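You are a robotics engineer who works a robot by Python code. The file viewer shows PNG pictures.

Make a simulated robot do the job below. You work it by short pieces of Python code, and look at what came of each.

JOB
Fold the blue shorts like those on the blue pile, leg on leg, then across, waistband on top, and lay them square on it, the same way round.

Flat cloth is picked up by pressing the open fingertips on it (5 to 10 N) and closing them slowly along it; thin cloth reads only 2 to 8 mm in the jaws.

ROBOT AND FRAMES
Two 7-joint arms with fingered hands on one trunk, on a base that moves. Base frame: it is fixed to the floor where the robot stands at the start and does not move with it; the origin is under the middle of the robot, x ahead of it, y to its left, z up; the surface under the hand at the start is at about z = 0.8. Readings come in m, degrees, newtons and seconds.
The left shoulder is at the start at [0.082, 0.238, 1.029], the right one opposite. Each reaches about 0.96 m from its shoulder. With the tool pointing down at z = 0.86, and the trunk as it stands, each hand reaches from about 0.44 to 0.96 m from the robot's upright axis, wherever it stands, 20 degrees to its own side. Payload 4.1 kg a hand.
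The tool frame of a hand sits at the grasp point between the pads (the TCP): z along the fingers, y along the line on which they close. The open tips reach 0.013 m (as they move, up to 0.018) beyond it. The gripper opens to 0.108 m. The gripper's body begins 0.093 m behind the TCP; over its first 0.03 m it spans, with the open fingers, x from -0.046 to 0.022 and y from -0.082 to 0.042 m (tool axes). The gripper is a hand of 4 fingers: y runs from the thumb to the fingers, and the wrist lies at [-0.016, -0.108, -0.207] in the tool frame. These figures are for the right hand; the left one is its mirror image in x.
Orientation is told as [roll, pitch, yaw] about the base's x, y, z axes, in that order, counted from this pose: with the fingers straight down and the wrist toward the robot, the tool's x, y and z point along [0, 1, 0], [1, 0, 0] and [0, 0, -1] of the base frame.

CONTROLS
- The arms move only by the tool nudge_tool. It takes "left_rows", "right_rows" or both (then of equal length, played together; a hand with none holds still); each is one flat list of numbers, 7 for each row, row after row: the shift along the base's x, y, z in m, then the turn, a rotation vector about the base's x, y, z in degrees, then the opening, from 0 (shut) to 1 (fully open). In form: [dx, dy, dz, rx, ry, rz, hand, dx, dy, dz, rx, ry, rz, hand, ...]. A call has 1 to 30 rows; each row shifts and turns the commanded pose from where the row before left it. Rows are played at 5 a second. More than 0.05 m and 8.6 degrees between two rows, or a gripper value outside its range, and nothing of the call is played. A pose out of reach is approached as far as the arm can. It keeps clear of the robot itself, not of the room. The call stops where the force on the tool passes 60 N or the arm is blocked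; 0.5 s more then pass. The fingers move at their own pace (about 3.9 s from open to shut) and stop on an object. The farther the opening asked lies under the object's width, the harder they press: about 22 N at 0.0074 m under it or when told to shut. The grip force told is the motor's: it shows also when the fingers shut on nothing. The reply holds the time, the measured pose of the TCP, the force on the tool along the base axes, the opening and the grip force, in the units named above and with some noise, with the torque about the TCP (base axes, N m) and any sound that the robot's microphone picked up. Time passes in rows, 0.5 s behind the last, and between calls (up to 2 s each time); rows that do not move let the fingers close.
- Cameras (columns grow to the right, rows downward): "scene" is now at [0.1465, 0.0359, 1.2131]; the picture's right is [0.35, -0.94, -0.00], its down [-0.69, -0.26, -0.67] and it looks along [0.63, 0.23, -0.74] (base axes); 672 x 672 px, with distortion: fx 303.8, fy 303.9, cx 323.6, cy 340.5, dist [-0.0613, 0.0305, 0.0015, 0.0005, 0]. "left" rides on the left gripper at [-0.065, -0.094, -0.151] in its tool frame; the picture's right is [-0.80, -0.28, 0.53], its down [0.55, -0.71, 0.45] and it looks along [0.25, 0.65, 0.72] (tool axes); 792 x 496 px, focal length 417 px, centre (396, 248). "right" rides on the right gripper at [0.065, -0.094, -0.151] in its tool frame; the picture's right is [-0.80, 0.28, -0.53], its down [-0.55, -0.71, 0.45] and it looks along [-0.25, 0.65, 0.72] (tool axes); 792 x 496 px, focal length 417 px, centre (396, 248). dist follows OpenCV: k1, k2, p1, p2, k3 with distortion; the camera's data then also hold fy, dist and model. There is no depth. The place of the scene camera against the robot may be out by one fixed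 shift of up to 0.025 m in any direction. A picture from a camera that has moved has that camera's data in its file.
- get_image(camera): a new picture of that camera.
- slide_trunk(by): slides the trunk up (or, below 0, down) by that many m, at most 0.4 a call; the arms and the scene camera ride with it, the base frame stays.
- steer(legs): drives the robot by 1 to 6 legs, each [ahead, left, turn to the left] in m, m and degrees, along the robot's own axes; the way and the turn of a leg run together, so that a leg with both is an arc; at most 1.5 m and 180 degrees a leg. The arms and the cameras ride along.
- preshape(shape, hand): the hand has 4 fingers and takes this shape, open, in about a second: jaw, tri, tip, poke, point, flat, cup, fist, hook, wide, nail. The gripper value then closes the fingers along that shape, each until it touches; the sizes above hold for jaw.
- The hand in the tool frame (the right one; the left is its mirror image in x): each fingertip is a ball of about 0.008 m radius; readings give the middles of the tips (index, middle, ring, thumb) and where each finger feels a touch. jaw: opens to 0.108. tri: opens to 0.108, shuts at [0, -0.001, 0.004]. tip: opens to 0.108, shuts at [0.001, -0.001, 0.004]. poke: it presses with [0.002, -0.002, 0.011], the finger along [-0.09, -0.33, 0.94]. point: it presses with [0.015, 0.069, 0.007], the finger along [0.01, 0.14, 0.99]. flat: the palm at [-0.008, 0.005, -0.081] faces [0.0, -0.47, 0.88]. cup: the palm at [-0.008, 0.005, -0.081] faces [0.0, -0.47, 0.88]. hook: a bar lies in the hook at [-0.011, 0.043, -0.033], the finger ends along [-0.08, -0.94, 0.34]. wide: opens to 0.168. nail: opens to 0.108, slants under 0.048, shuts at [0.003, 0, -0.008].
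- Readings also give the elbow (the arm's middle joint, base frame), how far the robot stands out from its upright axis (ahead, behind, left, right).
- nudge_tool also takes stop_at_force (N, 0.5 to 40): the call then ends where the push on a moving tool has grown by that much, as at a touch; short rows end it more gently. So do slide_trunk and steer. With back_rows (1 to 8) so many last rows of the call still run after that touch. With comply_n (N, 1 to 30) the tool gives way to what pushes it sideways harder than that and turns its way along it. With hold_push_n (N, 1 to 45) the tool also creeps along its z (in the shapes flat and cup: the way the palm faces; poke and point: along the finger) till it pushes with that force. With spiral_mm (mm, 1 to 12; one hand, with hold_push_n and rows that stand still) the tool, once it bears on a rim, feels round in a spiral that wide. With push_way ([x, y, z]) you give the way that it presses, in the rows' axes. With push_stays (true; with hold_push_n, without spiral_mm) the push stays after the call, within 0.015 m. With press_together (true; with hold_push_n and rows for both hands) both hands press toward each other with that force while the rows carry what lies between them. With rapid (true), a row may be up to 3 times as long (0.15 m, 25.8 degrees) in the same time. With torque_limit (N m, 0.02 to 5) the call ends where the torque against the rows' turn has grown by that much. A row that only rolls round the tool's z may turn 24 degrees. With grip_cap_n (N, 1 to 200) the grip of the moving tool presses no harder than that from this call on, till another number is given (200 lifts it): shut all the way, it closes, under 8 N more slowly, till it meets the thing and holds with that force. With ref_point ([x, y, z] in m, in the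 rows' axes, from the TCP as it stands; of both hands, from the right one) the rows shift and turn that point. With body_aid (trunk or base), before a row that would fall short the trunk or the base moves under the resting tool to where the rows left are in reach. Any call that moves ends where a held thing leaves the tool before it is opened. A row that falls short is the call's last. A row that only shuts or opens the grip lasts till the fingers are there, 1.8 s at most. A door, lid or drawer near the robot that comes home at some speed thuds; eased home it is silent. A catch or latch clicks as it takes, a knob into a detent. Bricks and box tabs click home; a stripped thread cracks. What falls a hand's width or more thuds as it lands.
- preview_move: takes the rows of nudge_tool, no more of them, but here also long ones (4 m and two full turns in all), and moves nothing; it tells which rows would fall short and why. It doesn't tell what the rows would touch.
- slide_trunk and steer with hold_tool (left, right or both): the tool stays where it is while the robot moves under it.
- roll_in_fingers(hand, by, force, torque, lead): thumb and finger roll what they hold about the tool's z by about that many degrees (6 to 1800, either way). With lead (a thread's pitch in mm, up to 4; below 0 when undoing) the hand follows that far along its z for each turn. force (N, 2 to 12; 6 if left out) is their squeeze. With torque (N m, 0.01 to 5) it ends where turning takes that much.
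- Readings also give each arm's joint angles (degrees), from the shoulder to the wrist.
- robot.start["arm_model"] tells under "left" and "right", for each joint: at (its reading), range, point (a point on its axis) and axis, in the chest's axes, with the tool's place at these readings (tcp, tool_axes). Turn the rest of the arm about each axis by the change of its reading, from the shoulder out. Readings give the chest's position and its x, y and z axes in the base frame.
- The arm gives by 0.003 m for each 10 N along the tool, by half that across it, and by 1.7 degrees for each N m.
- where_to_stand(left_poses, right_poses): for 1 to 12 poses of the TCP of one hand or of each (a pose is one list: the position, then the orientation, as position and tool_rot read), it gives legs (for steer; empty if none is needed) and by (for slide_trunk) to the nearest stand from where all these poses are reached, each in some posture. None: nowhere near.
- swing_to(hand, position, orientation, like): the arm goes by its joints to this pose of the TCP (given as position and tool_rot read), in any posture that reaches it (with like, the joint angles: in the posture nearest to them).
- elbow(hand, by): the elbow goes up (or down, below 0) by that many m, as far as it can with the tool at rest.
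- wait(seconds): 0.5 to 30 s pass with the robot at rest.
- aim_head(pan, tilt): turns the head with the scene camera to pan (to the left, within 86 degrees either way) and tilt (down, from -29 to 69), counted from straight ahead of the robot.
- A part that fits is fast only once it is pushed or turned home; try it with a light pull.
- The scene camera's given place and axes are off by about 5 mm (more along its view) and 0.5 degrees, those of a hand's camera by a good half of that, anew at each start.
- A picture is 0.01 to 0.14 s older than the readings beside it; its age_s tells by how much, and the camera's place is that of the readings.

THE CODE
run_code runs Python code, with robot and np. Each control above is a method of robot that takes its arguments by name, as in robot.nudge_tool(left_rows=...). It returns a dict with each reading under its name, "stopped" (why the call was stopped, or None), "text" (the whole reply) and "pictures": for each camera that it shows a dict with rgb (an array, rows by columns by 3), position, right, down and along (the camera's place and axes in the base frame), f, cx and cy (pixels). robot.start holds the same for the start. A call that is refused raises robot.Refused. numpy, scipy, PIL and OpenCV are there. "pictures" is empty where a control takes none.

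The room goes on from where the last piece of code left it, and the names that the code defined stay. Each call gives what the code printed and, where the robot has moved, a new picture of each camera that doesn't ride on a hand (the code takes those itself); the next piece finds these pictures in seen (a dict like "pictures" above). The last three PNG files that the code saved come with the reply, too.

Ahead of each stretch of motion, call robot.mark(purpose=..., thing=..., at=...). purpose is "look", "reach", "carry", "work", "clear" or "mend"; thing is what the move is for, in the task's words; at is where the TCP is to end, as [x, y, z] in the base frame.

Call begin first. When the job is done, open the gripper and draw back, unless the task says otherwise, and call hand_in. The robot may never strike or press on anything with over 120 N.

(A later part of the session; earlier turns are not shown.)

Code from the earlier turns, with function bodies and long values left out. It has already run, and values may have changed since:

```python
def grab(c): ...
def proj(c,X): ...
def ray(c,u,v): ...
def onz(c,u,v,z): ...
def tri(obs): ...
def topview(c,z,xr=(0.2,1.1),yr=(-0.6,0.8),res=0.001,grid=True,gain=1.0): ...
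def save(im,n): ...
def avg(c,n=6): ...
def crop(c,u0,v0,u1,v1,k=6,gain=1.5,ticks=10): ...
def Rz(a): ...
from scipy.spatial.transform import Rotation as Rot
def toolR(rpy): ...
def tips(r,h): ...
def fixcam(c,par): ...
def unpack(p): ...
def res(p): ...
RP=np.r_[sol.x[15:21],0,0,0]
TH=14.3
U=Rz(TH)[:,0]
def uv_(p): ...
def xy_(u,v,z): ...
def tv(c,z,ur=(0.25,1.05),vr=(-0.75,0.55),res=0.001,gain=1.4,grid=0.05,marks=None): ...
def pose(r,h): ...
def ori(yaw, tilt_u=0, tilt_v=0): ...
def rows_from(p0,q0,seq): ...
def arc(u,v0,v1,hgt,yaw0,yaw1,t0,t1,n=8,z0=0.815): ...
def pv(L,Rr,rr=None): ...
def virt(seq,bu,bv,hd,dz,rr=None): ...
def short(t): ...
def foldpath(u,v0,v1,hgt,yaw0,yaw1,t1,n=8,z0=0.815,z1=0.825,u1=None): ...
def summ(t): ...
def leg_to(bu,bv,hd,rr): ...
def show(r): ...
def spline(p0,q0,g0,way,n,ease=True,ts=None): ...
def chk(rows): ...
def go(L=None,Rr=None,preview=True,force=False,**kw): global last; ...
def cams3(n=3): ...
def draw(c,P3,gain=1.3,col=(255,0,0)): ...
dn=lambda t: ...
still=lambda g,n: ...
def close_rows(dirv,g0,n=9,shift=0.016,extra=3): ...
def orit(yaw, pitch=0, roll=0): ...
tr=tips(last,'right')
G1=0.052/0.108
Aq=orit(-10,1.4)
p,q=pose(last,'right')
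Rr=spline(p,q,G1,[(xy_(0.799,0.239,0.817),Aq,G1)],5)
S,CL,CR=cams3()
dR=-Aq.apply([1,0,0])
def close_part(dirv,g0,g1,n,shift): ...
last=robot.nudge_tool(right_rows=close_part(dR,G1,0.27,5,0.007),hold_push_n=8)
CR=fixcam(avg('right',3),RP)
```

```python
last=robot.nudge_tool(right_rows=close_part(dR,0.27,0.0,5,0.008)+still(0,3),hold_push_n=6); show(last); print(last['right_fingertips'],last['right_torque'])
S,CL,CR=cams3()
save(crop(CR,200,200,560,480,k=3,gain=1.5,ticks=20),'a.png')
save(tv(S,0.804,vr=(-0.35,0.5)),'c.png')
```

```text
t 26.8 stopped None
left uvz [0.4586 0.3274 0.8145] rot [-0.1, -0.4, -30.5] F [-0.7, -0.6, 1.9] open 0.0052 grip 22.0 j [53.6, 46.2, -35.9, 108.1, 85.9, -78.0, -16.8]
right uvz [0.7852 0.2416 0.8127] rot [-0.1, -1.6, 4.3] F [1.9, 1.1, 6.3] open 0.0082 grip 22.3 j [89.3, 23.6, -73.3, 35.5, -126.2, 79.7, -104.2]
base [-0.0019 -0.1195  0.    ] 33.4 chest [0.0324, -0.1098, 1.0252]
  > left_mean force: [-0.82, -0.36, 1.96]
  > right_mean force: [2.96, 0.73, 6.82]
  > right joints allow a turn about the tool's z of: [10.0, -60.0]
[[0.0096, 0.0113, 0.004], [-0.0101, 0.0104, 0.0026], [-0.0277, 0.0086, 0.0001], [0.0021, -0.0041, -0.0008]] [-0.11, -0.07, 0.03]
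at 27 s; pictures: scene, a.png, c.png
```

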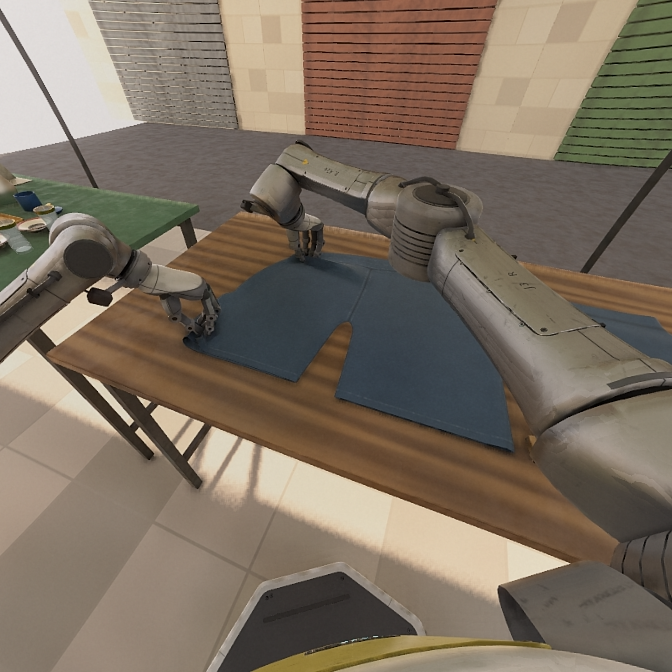

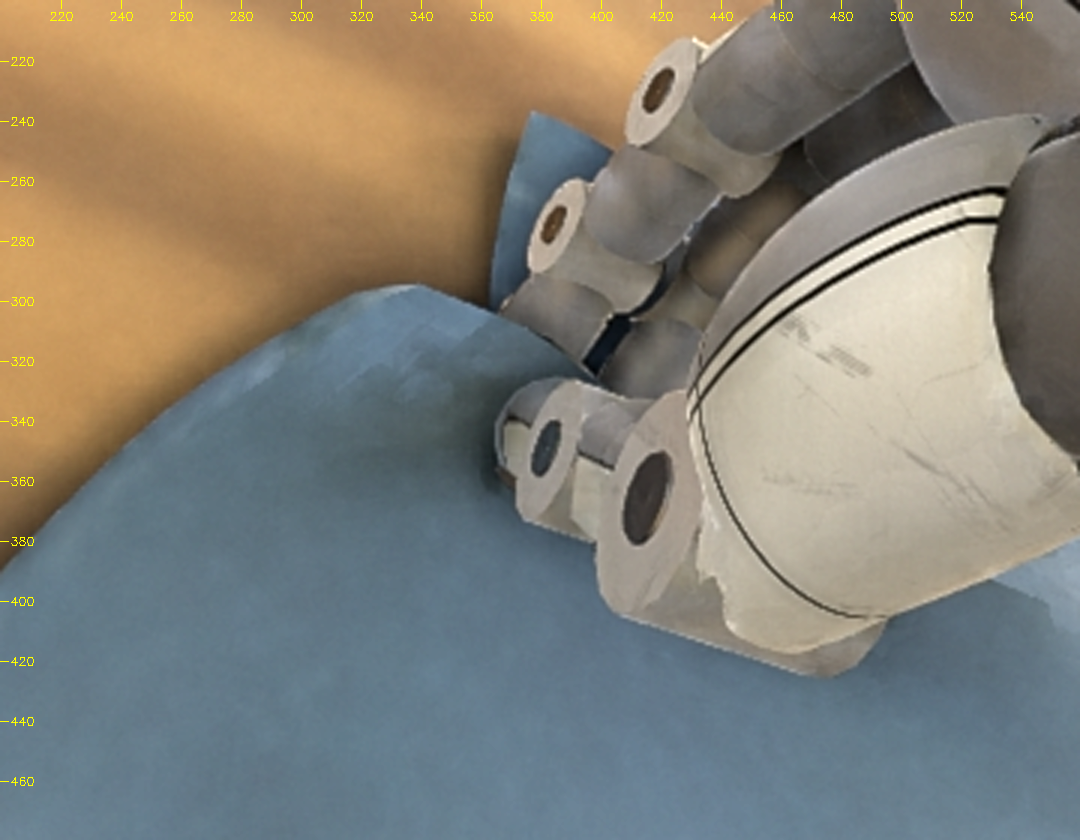

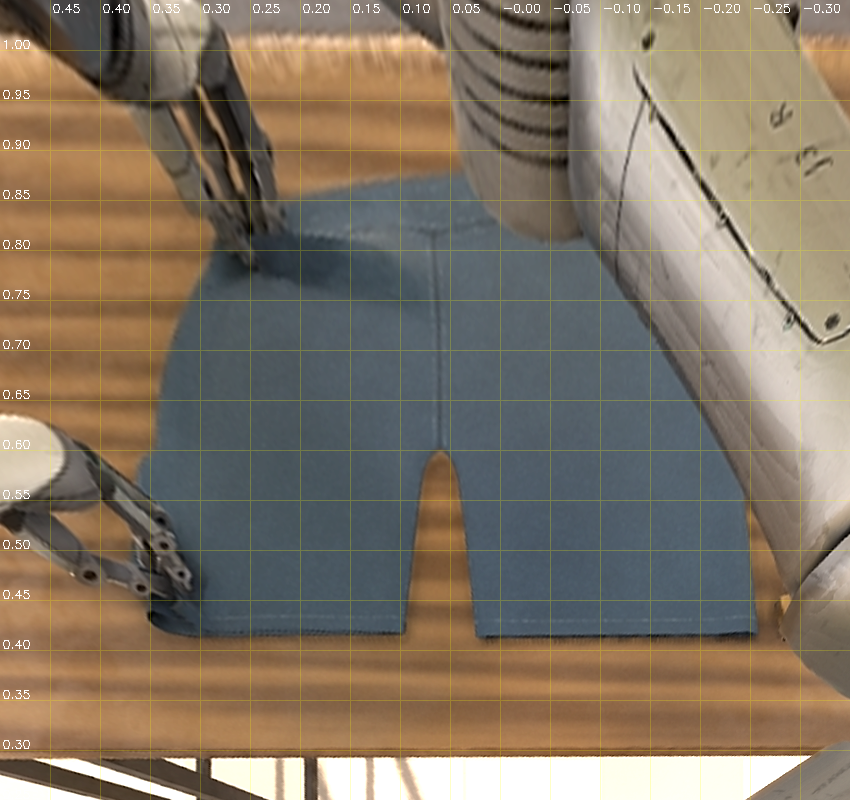

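```python
VA=0.061
pL,qL=pose(last,'left'); pR,qR=pose(last,'right')
uL,vL,_=uv_(pL); uR,vR,_=uv_(pR)
rL=vL-VA; rR=vR-VA
def rollU(a): return Rot.from_rotvec(U*np.radians(a))
def foldpt(a,hand):
    s=a/180; ar=np.radians(a)
    if hand=='L':
        return (xy_(uL,VA+rL*np.cos(ar),0.8145+0.02*s+0.86*rL*np.sin(ar)),rollU(12*s)*Rot.from_euler('z',-10*s,degrees=True)*qL,0.0)
    return (xy_(uR+0.004*min(1,3*s),VA+rR*np.cos(ar),0.8135+0.025*s+0.86*rR*np.sin(ar)),rollU(40*min(1,1.3*s))*qR,0.0)
full=np.linspace(0,180,25)[1:]
print(summ(pv([foldpt(a,'L') for a in full],[foldpt(a,'R') for a in full])))
angs=[2,5,9,14,20,27,34,41,48,55,62,69,75,80,84]
robot.mark(purpose="work",thing="fold the blue shorts leg on leg",at=[float(x) for x in foldpt(180,'L')[0]])
go([foldpt(a,'L') for a in angs],[foldpt(a,'R') for a in angs])
S,CL,CR=cams3()
save(np.vstack([draw(CL,[]),draw(CR,[])]),'a.png')
save(crop(S,120,120,600,500,k=3,gain=1.5,ticks=40),'b.png')
```

```text
every row is in reach
{'left_rows': (15, np.float64(0.0321), np.float64(0.61)), 'right_rows': (15, np.float64(0.0219), np.float64(2.02))}
preview: every row is in reach
t 31.0 stopped None
left uvz [0.4596 0.0881 1.0494] rot [3.2, 4.0, -35.1] F [0.0, -0.2, 0.0] open 0.005 grip 21.9 j [87.9, 31.5, -38.2, 114.7, 93.2, -90.0, 18.0]
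right uvz [0.789  0.0797 0.9755] rot [23.7, 2.8, 4.6] F [1.0, 0.6, -2.3] open 0.0038 grip 21.9 j [85.9, 64.4, -62.7, 81.0, -112.9, 76.8, -92.1]
base [-0.0019 -0.1195  0.    ] 33.4 chest [0.0345, -0.1103, 1.0251]
  > left joints allow a turn about the tool's z of: [130.0, -170.0]
  > right joints allow a turn about the tool's z of: [90.0, -60.0]
at 32 s; pictures: scene, a.png, b.png
```

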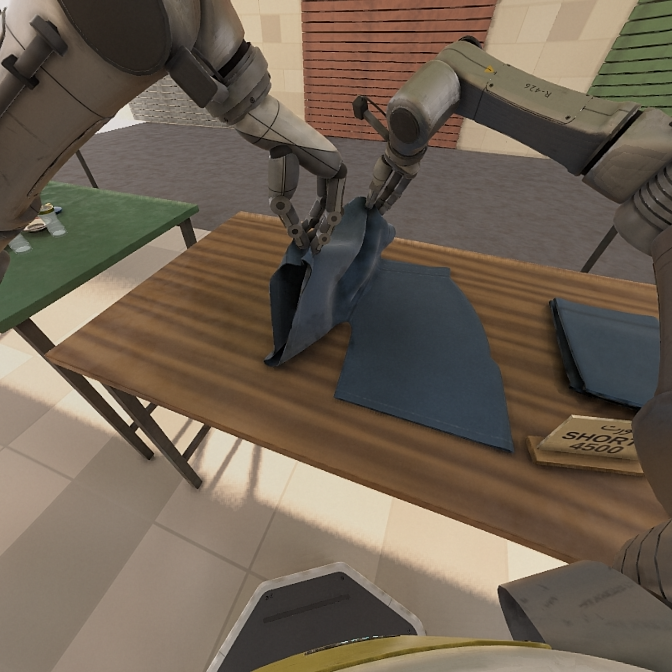

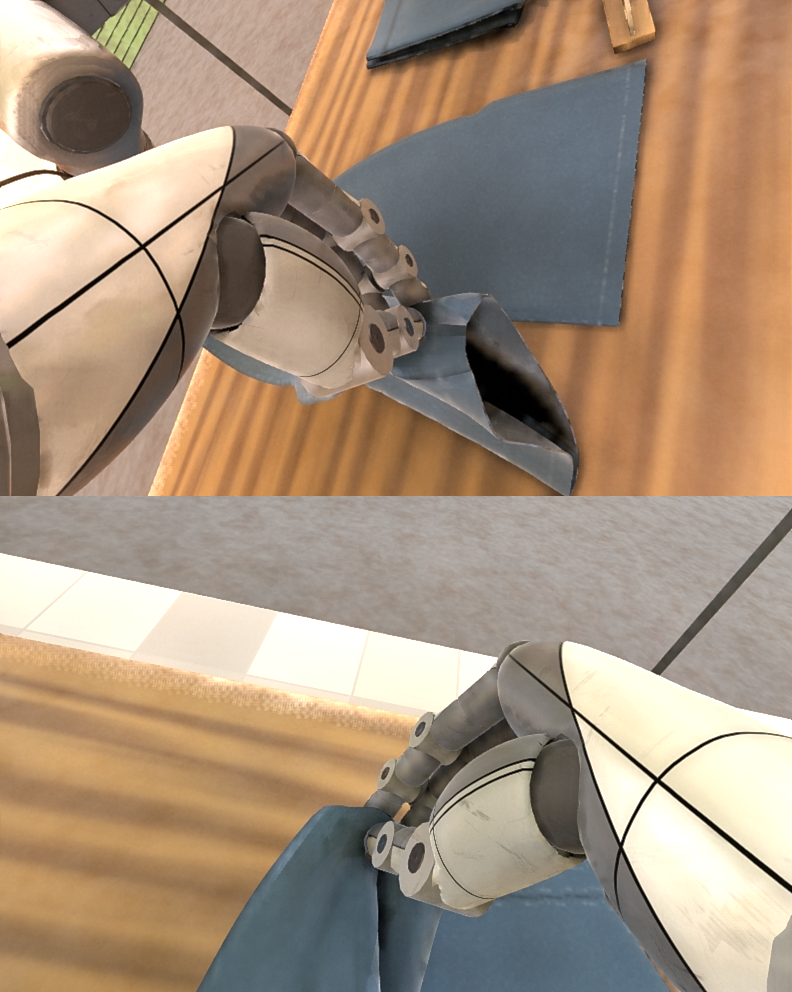

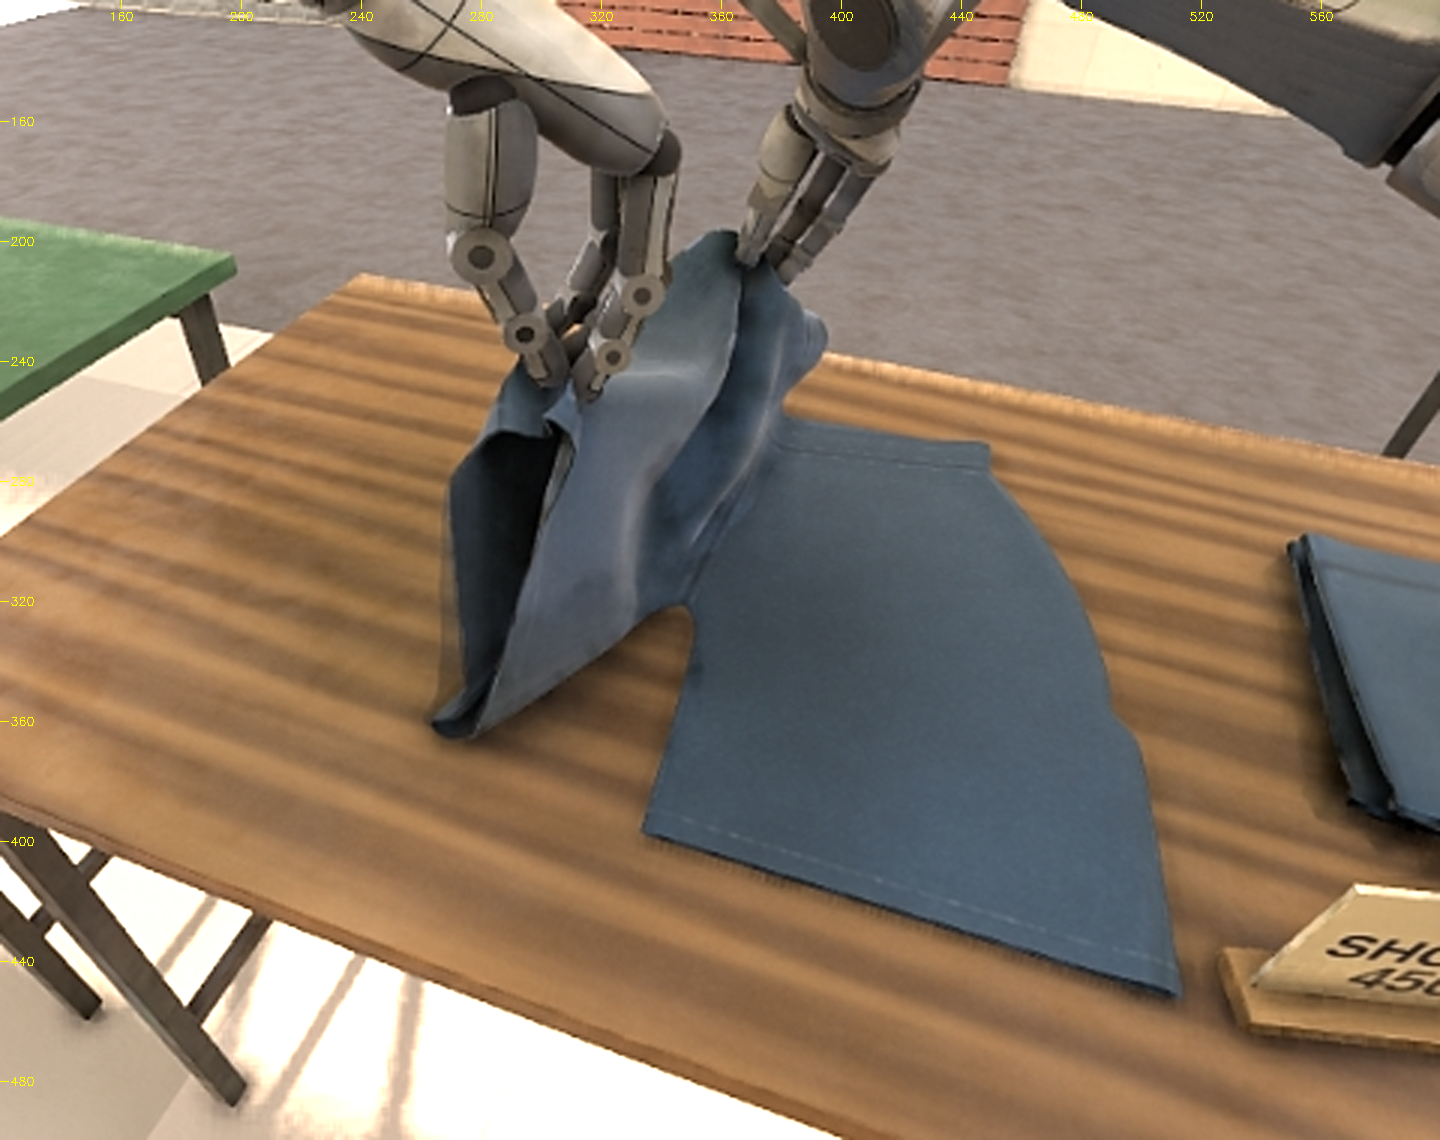

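```python
angs=[88,93,99,106,113,120,127,134,141,147,152,156]
go([foldpt(a,'L') for a in angs],[foldpt(a,'R') for a in angs])
S,CL,CR=cams3()
save(np.vstack([draw(CL,[]),draw(CR,[])]),'a.png')
save(crop(S,240,160,640,500,k=3,gain=1.5,ticks=40),'b.png')
print(last['left_elbow'],last['right_elbow'])
```

```text
{'left_rows': (12, np.float64(0.0322), np.float64(0.61)), 'right_rows': (12, np.float64(0.0218), np.float64(2.02))}
preview: every row is in reach
t 35.4 stopped None
left uvz [ 0.4585 -0.182   0.9255] rot [6.3, 8.0, -38.5] F [0.3, 0.7, 0.9] open 0.005 grip 22.2 j [99.0, 2.3, -62.2, 108.5, 73.5, -78.2, 38.5]
right uvz [ 0.7887 -0.1038  0.8993] rot [39.6, 5.2, 5.4] F [0.6, -1.1, 0.9] open 0.0038 grip 22.2 j [58.6, 93.8, -57.8, 98.4, -101.6, 41.9, -93.0]
base [-0.0019 -0.1195  0.    ] 33.4 chest [0.0349, -0.1124, 1.0234]
  > left joints allow a turn about the tool's z of: [60.0, -40.0]
  > right joints allow a turn about the tool's z of: [320.0, -20.0]
[0.265, 0.279, 1.078] [0.605, -0.373, 1.098]
at 36 s; pictures: scene, a.png, b.png
```

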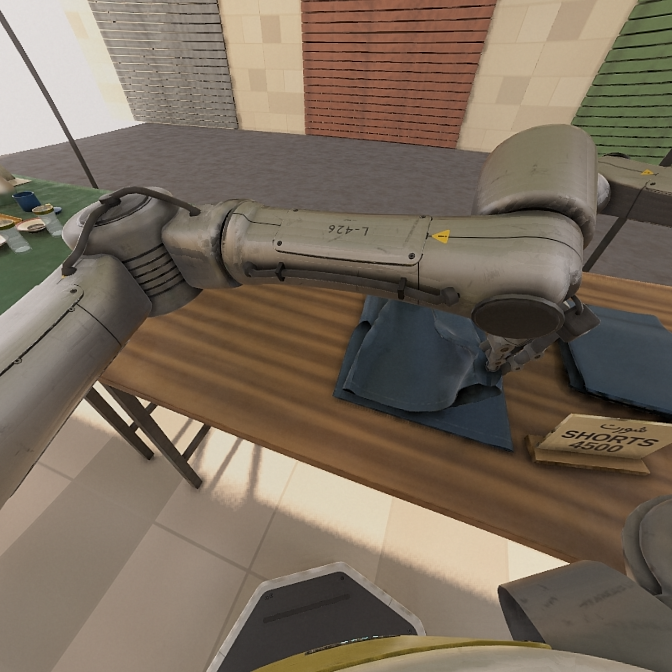

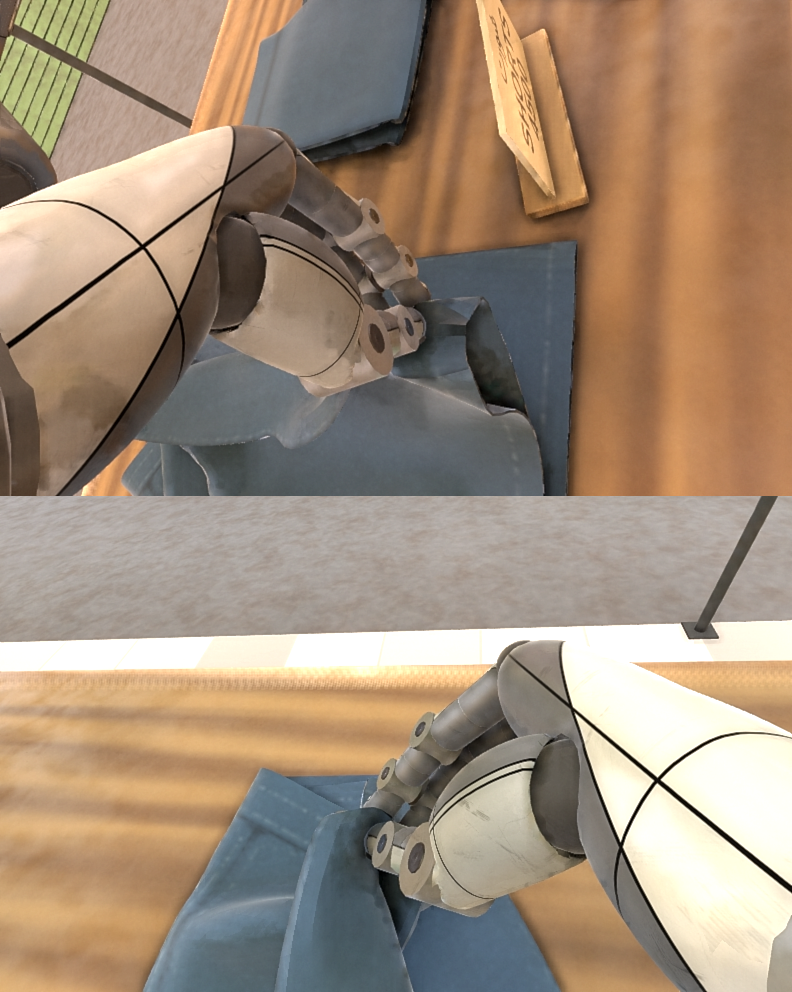

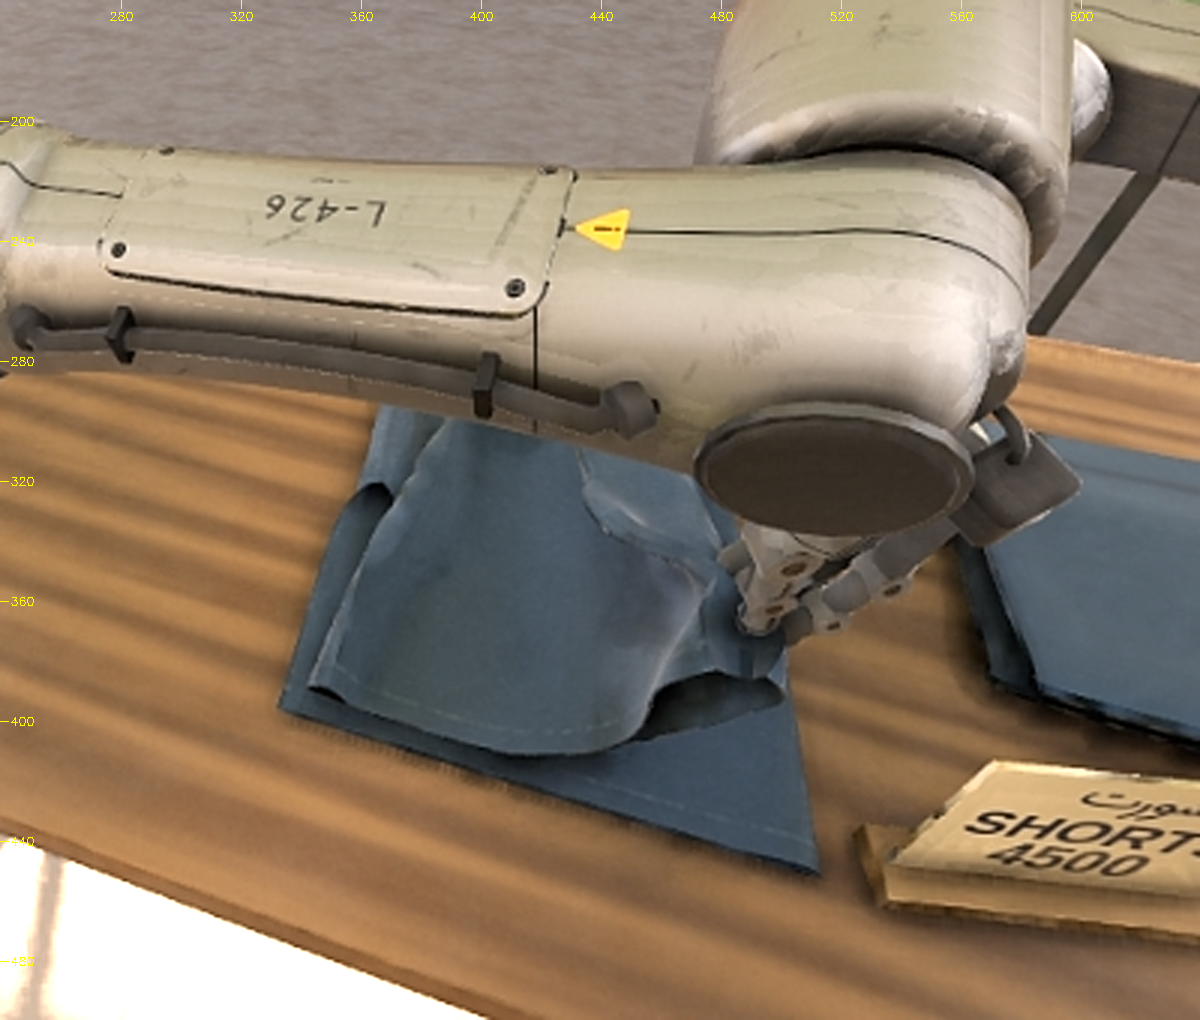

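```python
a=tv(S,0.806,ur=(0.35,0.95),vr=(-0.35,0.15),res=0.001)
b=tv(CL,0.806,ur=(0.35,0.95),vr=(-0.35,0.15),res=0.001)
c=tv(CR,0.806,ur=(0.35,0.95),vr=(-0.35,0.15),res=0.001)
save(np.hstack([a,b,c]),'a.png')
save(crop(CR,130,240,580,496,k=3,gain=1.4,ticks=40),'b.png')
save(crop(CL,100,220,620,496,k=3,gain=1.4,ticks=40),'c.png')
```

```text
at 36 s; pictures: a.png, b.png, c.png
```

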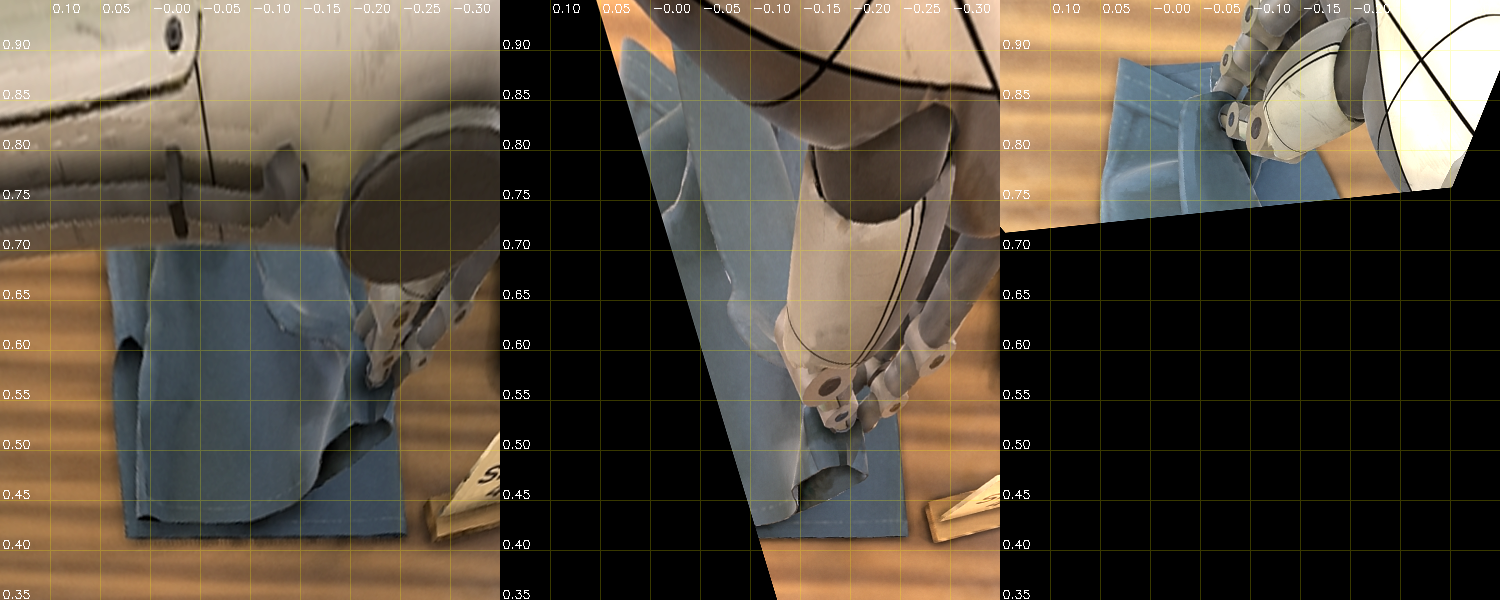

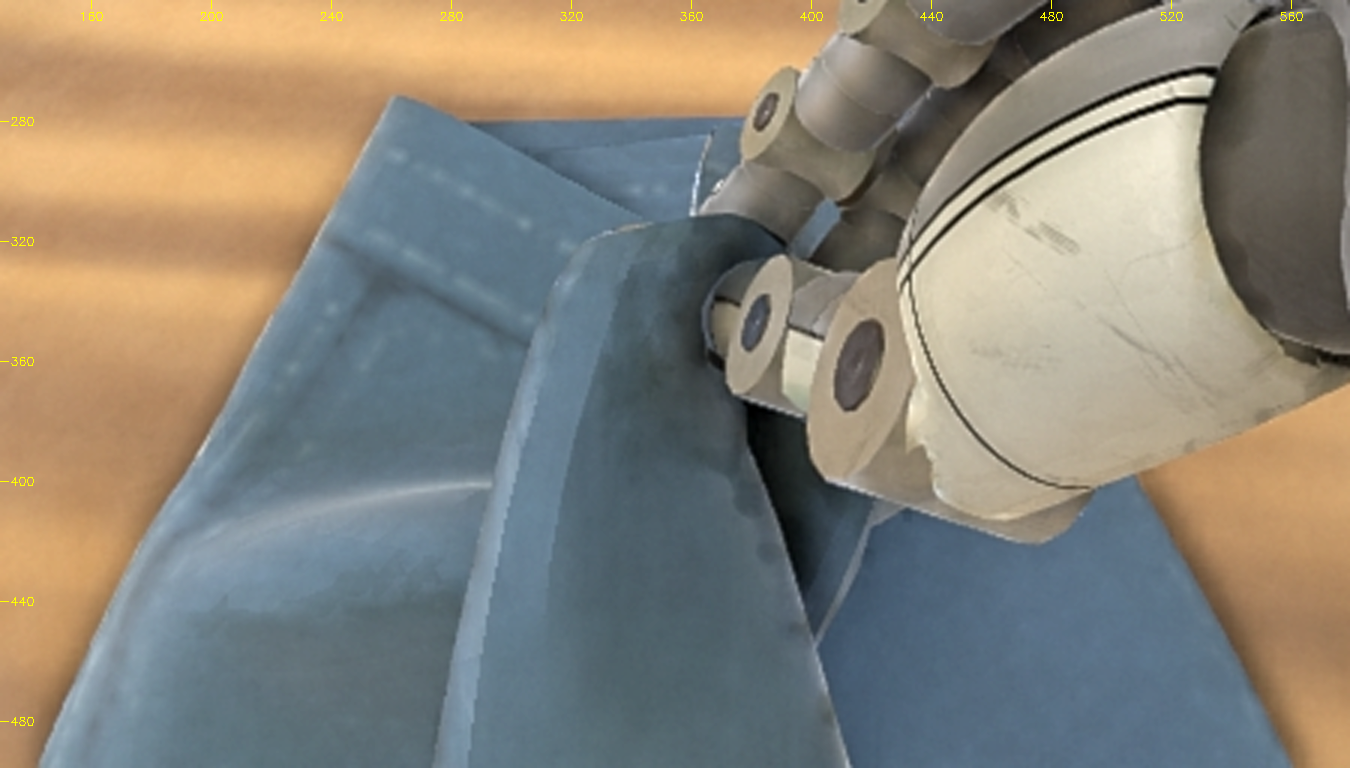

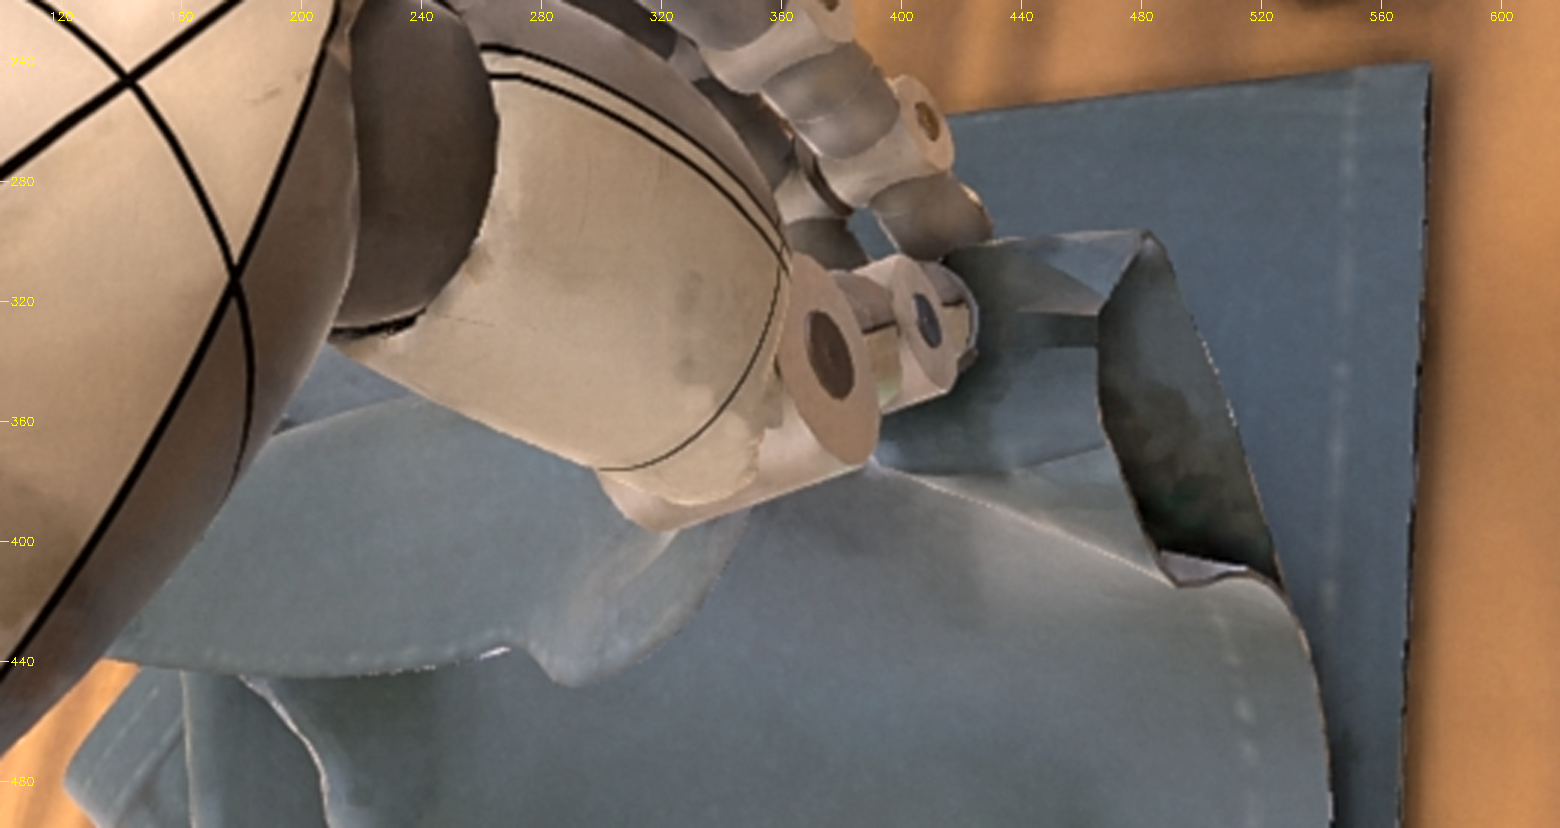

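```python
pl,ql=pose(last,'left'); pr,qr=pose(last,'right')
n=8
L=spline(pl,ql,0,[(xy_(0.456,-0.198,0.85),rollU(3)*ql,0)],n)
Rr=spline(pr,qr,0,[(xy_(0.795,-0.094,0.865),rollU(12)*qr,0)],n)
go(L,Rr)
S,CL,CR=cams3()
save(np.vstack([draw(CL,[]),draw(CR,[])]),'a.png')
a=tv(S,0.808,ur=(0.35,0.95),vr=(-0.35,0.15),res=0.001)
b=tv(CL,0.808,ur=(0.35,0.95),vr=(-0.35,0.15),res=0.001)
c=tv(CR,0.81,ur=(0.35,0.95),vr=(-0.35,0.15),res=0.001)
save(np.hstack([a,b,c]),'b.png')
print(last['left_elbow'],last['right_elbow'])
```

```text
{'left_rows': (8, np.float64(0.0121), np.float64(0.47)), 'right_rows': (8, np.float64(0.0057), np.float64(1.89))}
preview: every row is in reach
t 37.7 stopped None
left uvz [ 0.4563 -0.1986  0.8504] rot [8.5, 10.5, -38.3] F [1.3, -0.2, 1.3] open 0.005 grip 22.2 j [99.0, -0.8, -73.0, 107.4, 68.1, -72.3, 42.2]
right uvz [ 0.7955 -0.0948  0.8648] rot [51.4, 6.8, 6.5] F [0.0, -3.2, -0.4] open 0.0038 grip 22.1 j [50.4, 92.8, -58.3, 96.9, -100.9, 24.6, -89.1]
base [-0.0019 -0.1195  0.    ] 33.4 chest [0.0352, -0.1128, 1.022]
  > left joints allow a turn about the tool's z of: [50.0, -30.0]
  > right joints allow a turn about the tool's z of: [360.0, -10.0]
[0.274, 0.26, 1.065] [0.605, -0.38, 1.076]
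at 38 s; pictures: scene, a.png, b.png
```

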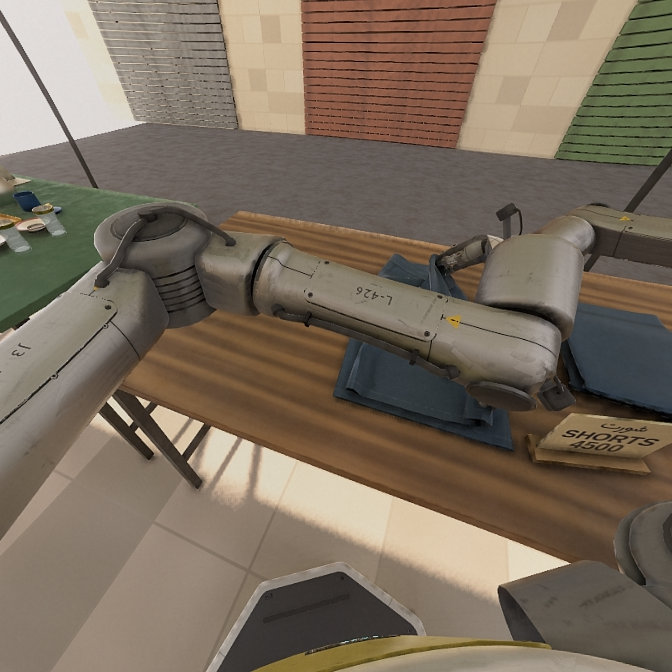

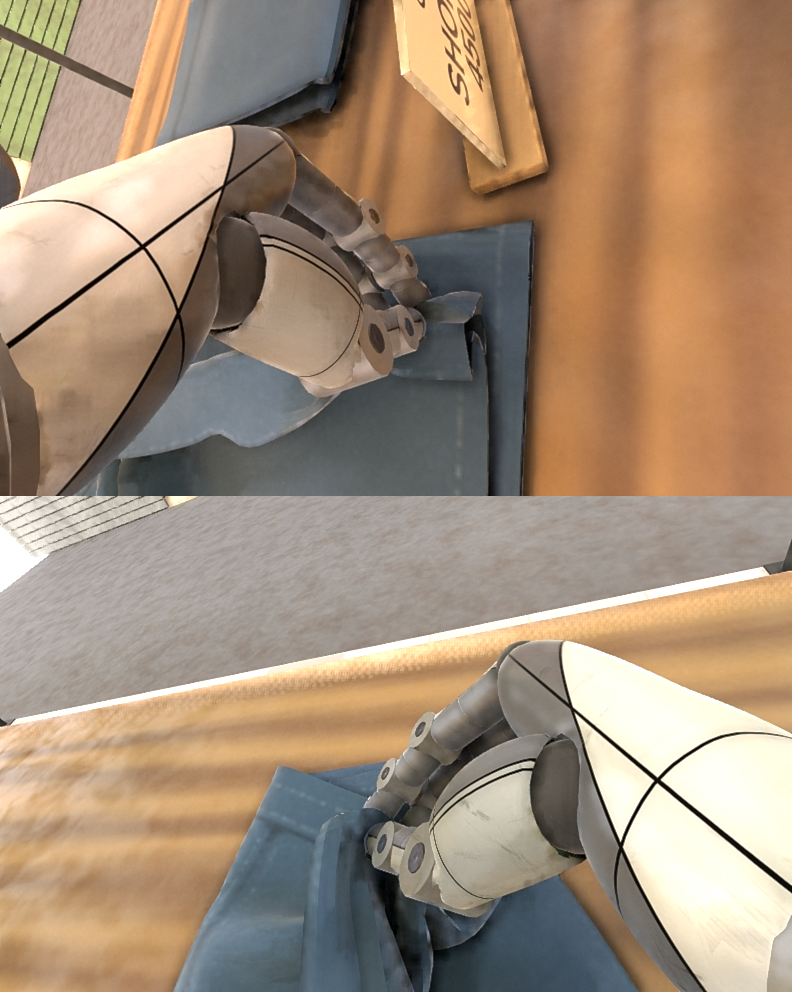

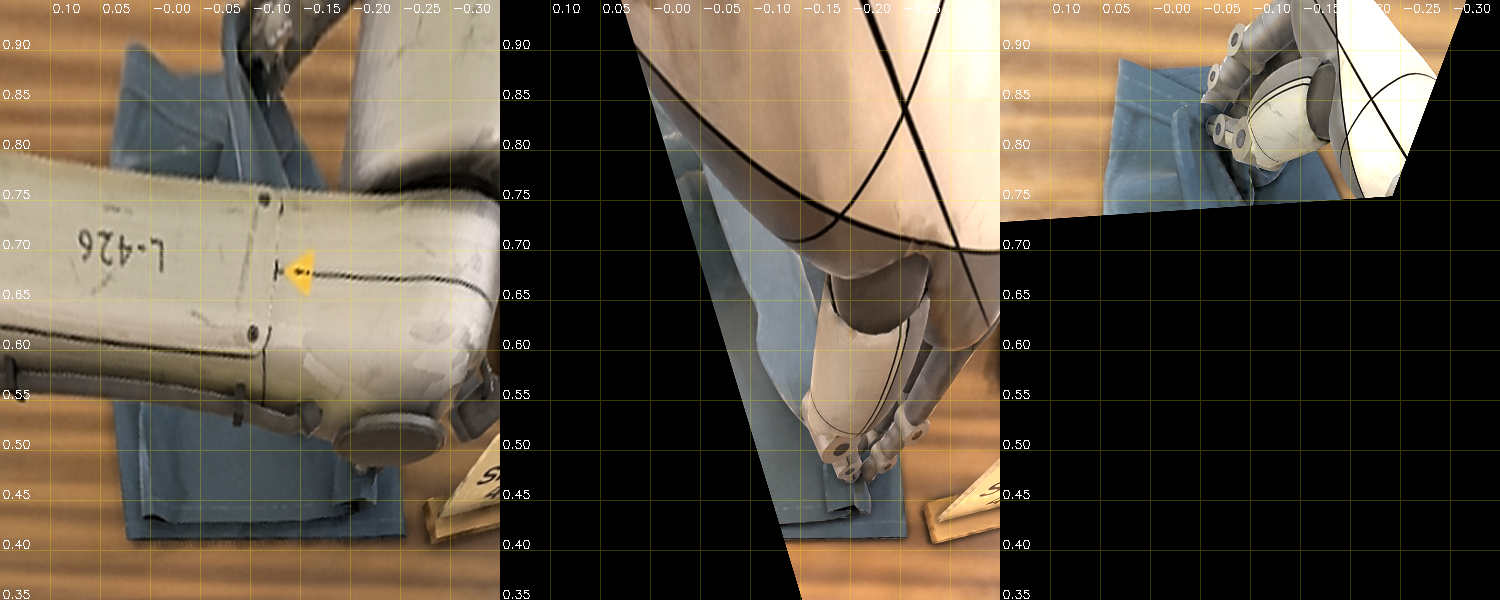

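```python
pl,ql=pose(last,'left'); pr,qr=pose(last,'right')
G=0.45
robot.mark(purpose="clear",thing="blue shorts, folded leg on leg",at=[float(x) for x in xy_(0.53,0.06,0.97)])
L=[(xy_(0.450,-0.200,0.848),ql,0),(xy_(0.444,-0.202,0.846),ql,0),(xy_(0.442,-0.202,0.846),ql,0)]
Rr=[(pr,qr,0)]*3
L+= [(L[-1][0],ql,G)]*2
Rr+=[(pr,qr,G)]*2
go(L,Rr)
pl,ql=pose(last,'left'); pr,qr=pose(last,'right')
n=16
L=spline(pl,ql,G,[(xy_(0.445,-0.195,0.91),ql,G),(xy_(0.48,-0.10,0.975),ori(-45,5),G),(xy_(0.54,0.10,0.97),ori(-15),G)],n)
Rr=spline(pr,qr,G,[(xy_(0.79,-0.135,0.895),qr,G),(xy_(0.76,-0.20,0.95),ori(-5,25),G),(xy_(0.72,-0.24,0.97),ori(0,0),G)],n)
go(L,Rr)
S,CL,CR=cams3()
save(np.vstack([draw(CL,[]),draw(CR,[])]),'a.png')
a=tv(S,0.808,ur=(0.35,0.95),vr=(-0.35,0.15),res=0.001)
b=tv(CL,0.808,ur=(0.35,0.95),vr=(-0.35,0.15),res=0.001)
c=tv(CR,0.81,ur=(0.35,0.95),vr=(-0.35,0.15),res=0.001)
save(np.hstack([a,b,c]),'b.png')
save(crop(S,300,220,580,480,k=4,gain=1.6,ticks=40),'c.png')
```

```text
{'left_rows': (5, np.float64(0.0069), np.float64(0.0)), 'right_rows': (5, np.float64(0.0), np.float64(0.0))}
preview: every row is in reach
t 40.8 stopped None
left uvz [ 0.4414 -0.2016  0.8453] rot [8.4, 10.5, -38.4] F [0.8, 1.0, 0.5] open 0.0482 grip 0.1 j [98.6, -1.1, -73.5, 109.8, 66.9, -72.9, 44.6]
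right uvz [ 0.7946 -0.0939  0.8646] rot [51.4, 6.8, 6.6] F [0.7, -1.4, 0.1] open 0.0476 grip 0.0 j [50.4, 92.7, -58.3, 97.0, -101.1, 24.6, -88.8]
base [-0.0019 -0.1195  0.    ] 33.4 chest [0.035, -0.1127, 1.0222]
  > left_mean force: [0.83, 1.16, 0.54]
  > right_mean force: [1.16, -2.12, -0.54]
  > left joints allow a turn about the tool's z of: [60.0, -30.0]
  > right joints allow a turn about the tool's z of: [360.0, -10.0]
{'left_rows': (16, np.float64(0.0348), np.float64(4.56)), 'right_rows': (16, np.float64(0.0165), np.float64(5.97))}
preview: every row is in reach
t 44.5 stopped None
left uvz [0.5403 0.1005 0.9699] rot [-0.4, 0.0, -0.9] F [0.4, -0.3, 0.9] open 0.0482 grip 0.0 j [88.7, 33.1, -58.8, 113.0, 70.7, -77.4, 50.6]
right uvz [ 0.7202 -0.2402  0.9697] rot [0.2, -0.1, 14.5] F [1.8, -0.6, -1.7] open 0.0476 grip 0.2 j [63.4, 104.8, -48.2, 106.6, -100.9, 77.3, -123.4]
base [-0.0019 -0.1195  0.    ] 33.4 chest [0.0342, -0.1116, 1.0252]
  > left joints allow a turn about the tool's z of: [130.0, -140.0]
  > right joints allow a turn about the tool's z of: [310.0, -30.0]
at 44 s; pictures: scene, a.png, b.png, c.png
```

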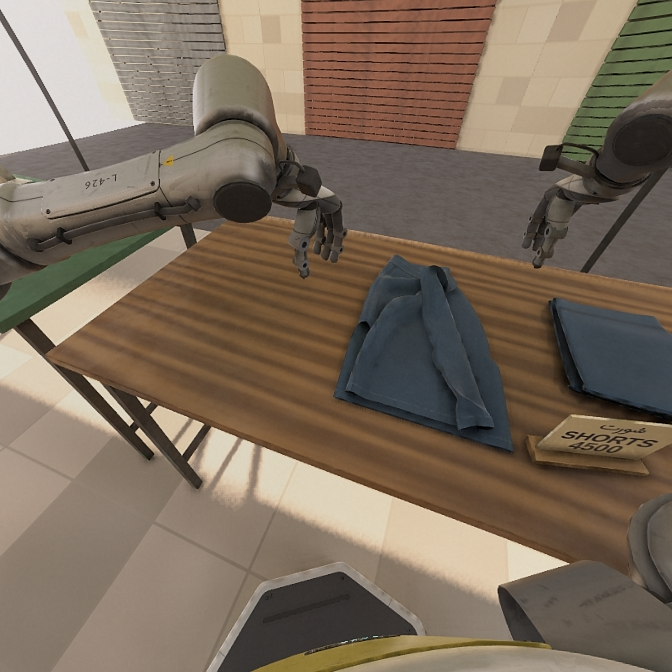

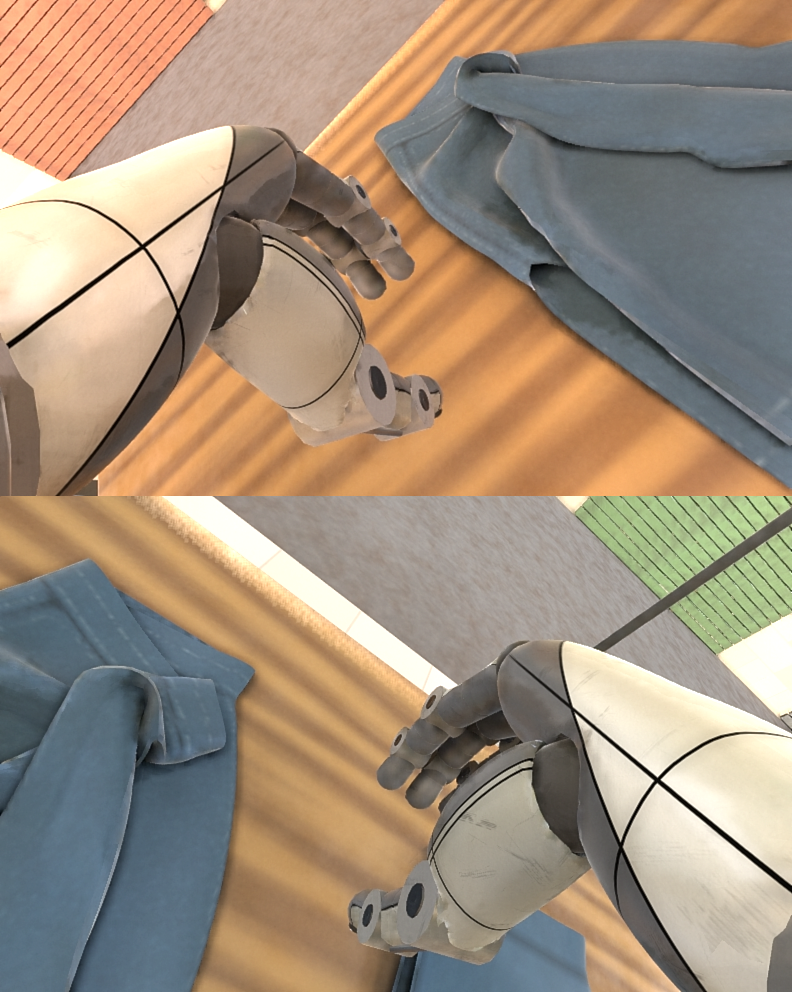

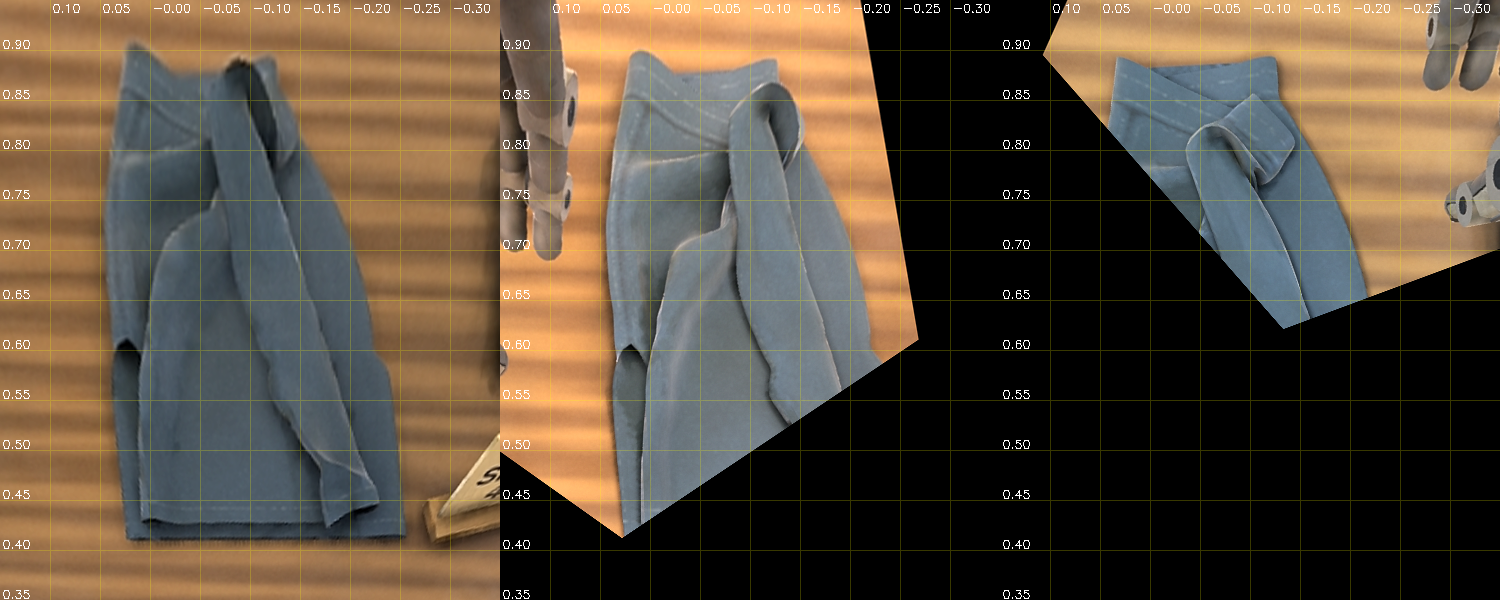

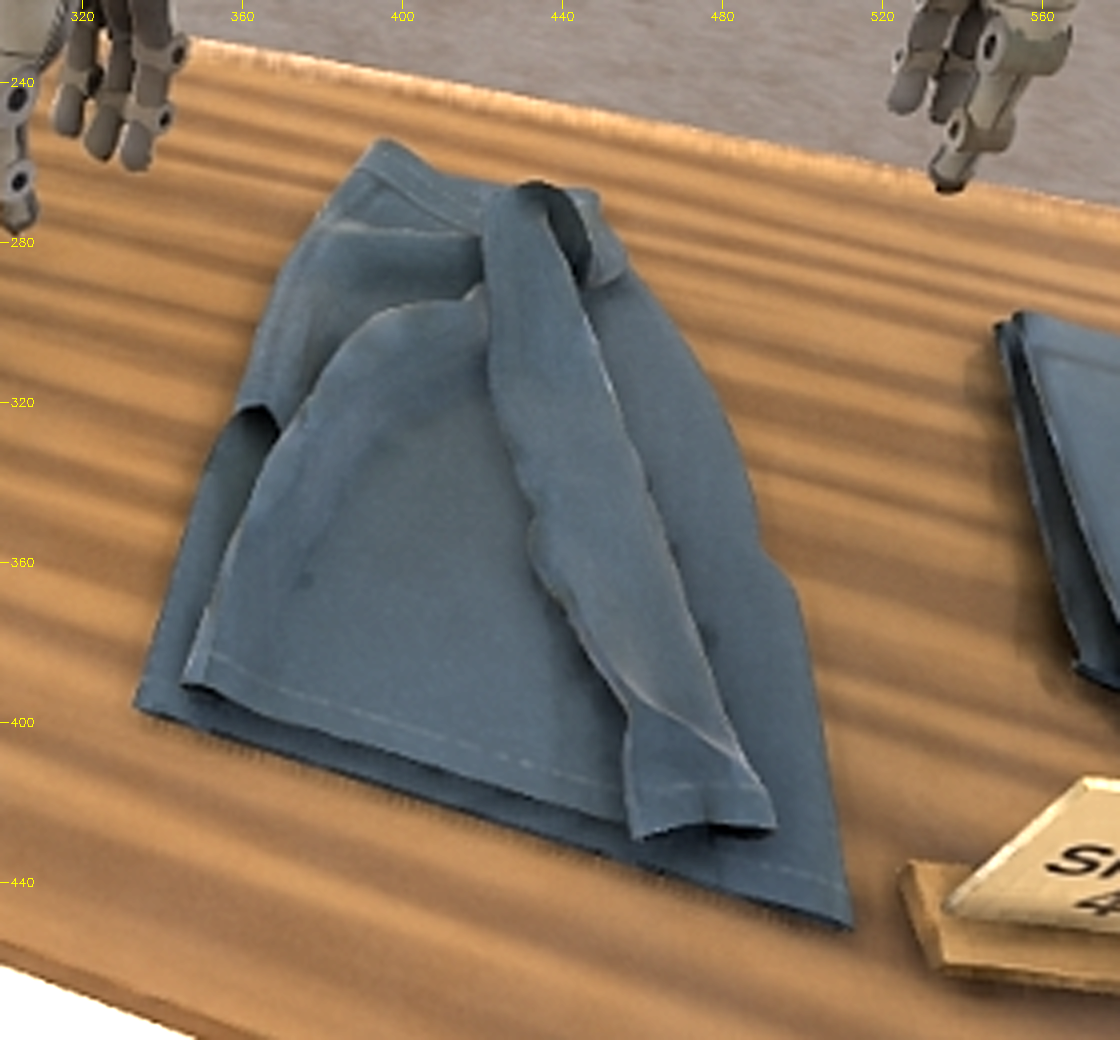

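```python
S,CL,CR=cams3(6)
S3,CL3,CR3=S,CL,CR
save(crop(CL,360,20,792,330,k=3,gain=1.5,ticks=20),'a.png')
save(crop(CR,0,50,280,400,k=4,gain=1.5,ticks=20),'b.png')
save(crop(S,370,245,520,445,k=7,gain=1.7,ticks=10),'c.png')
```

```text
at 44 s; pictures: a.png, b.png, c.png
```

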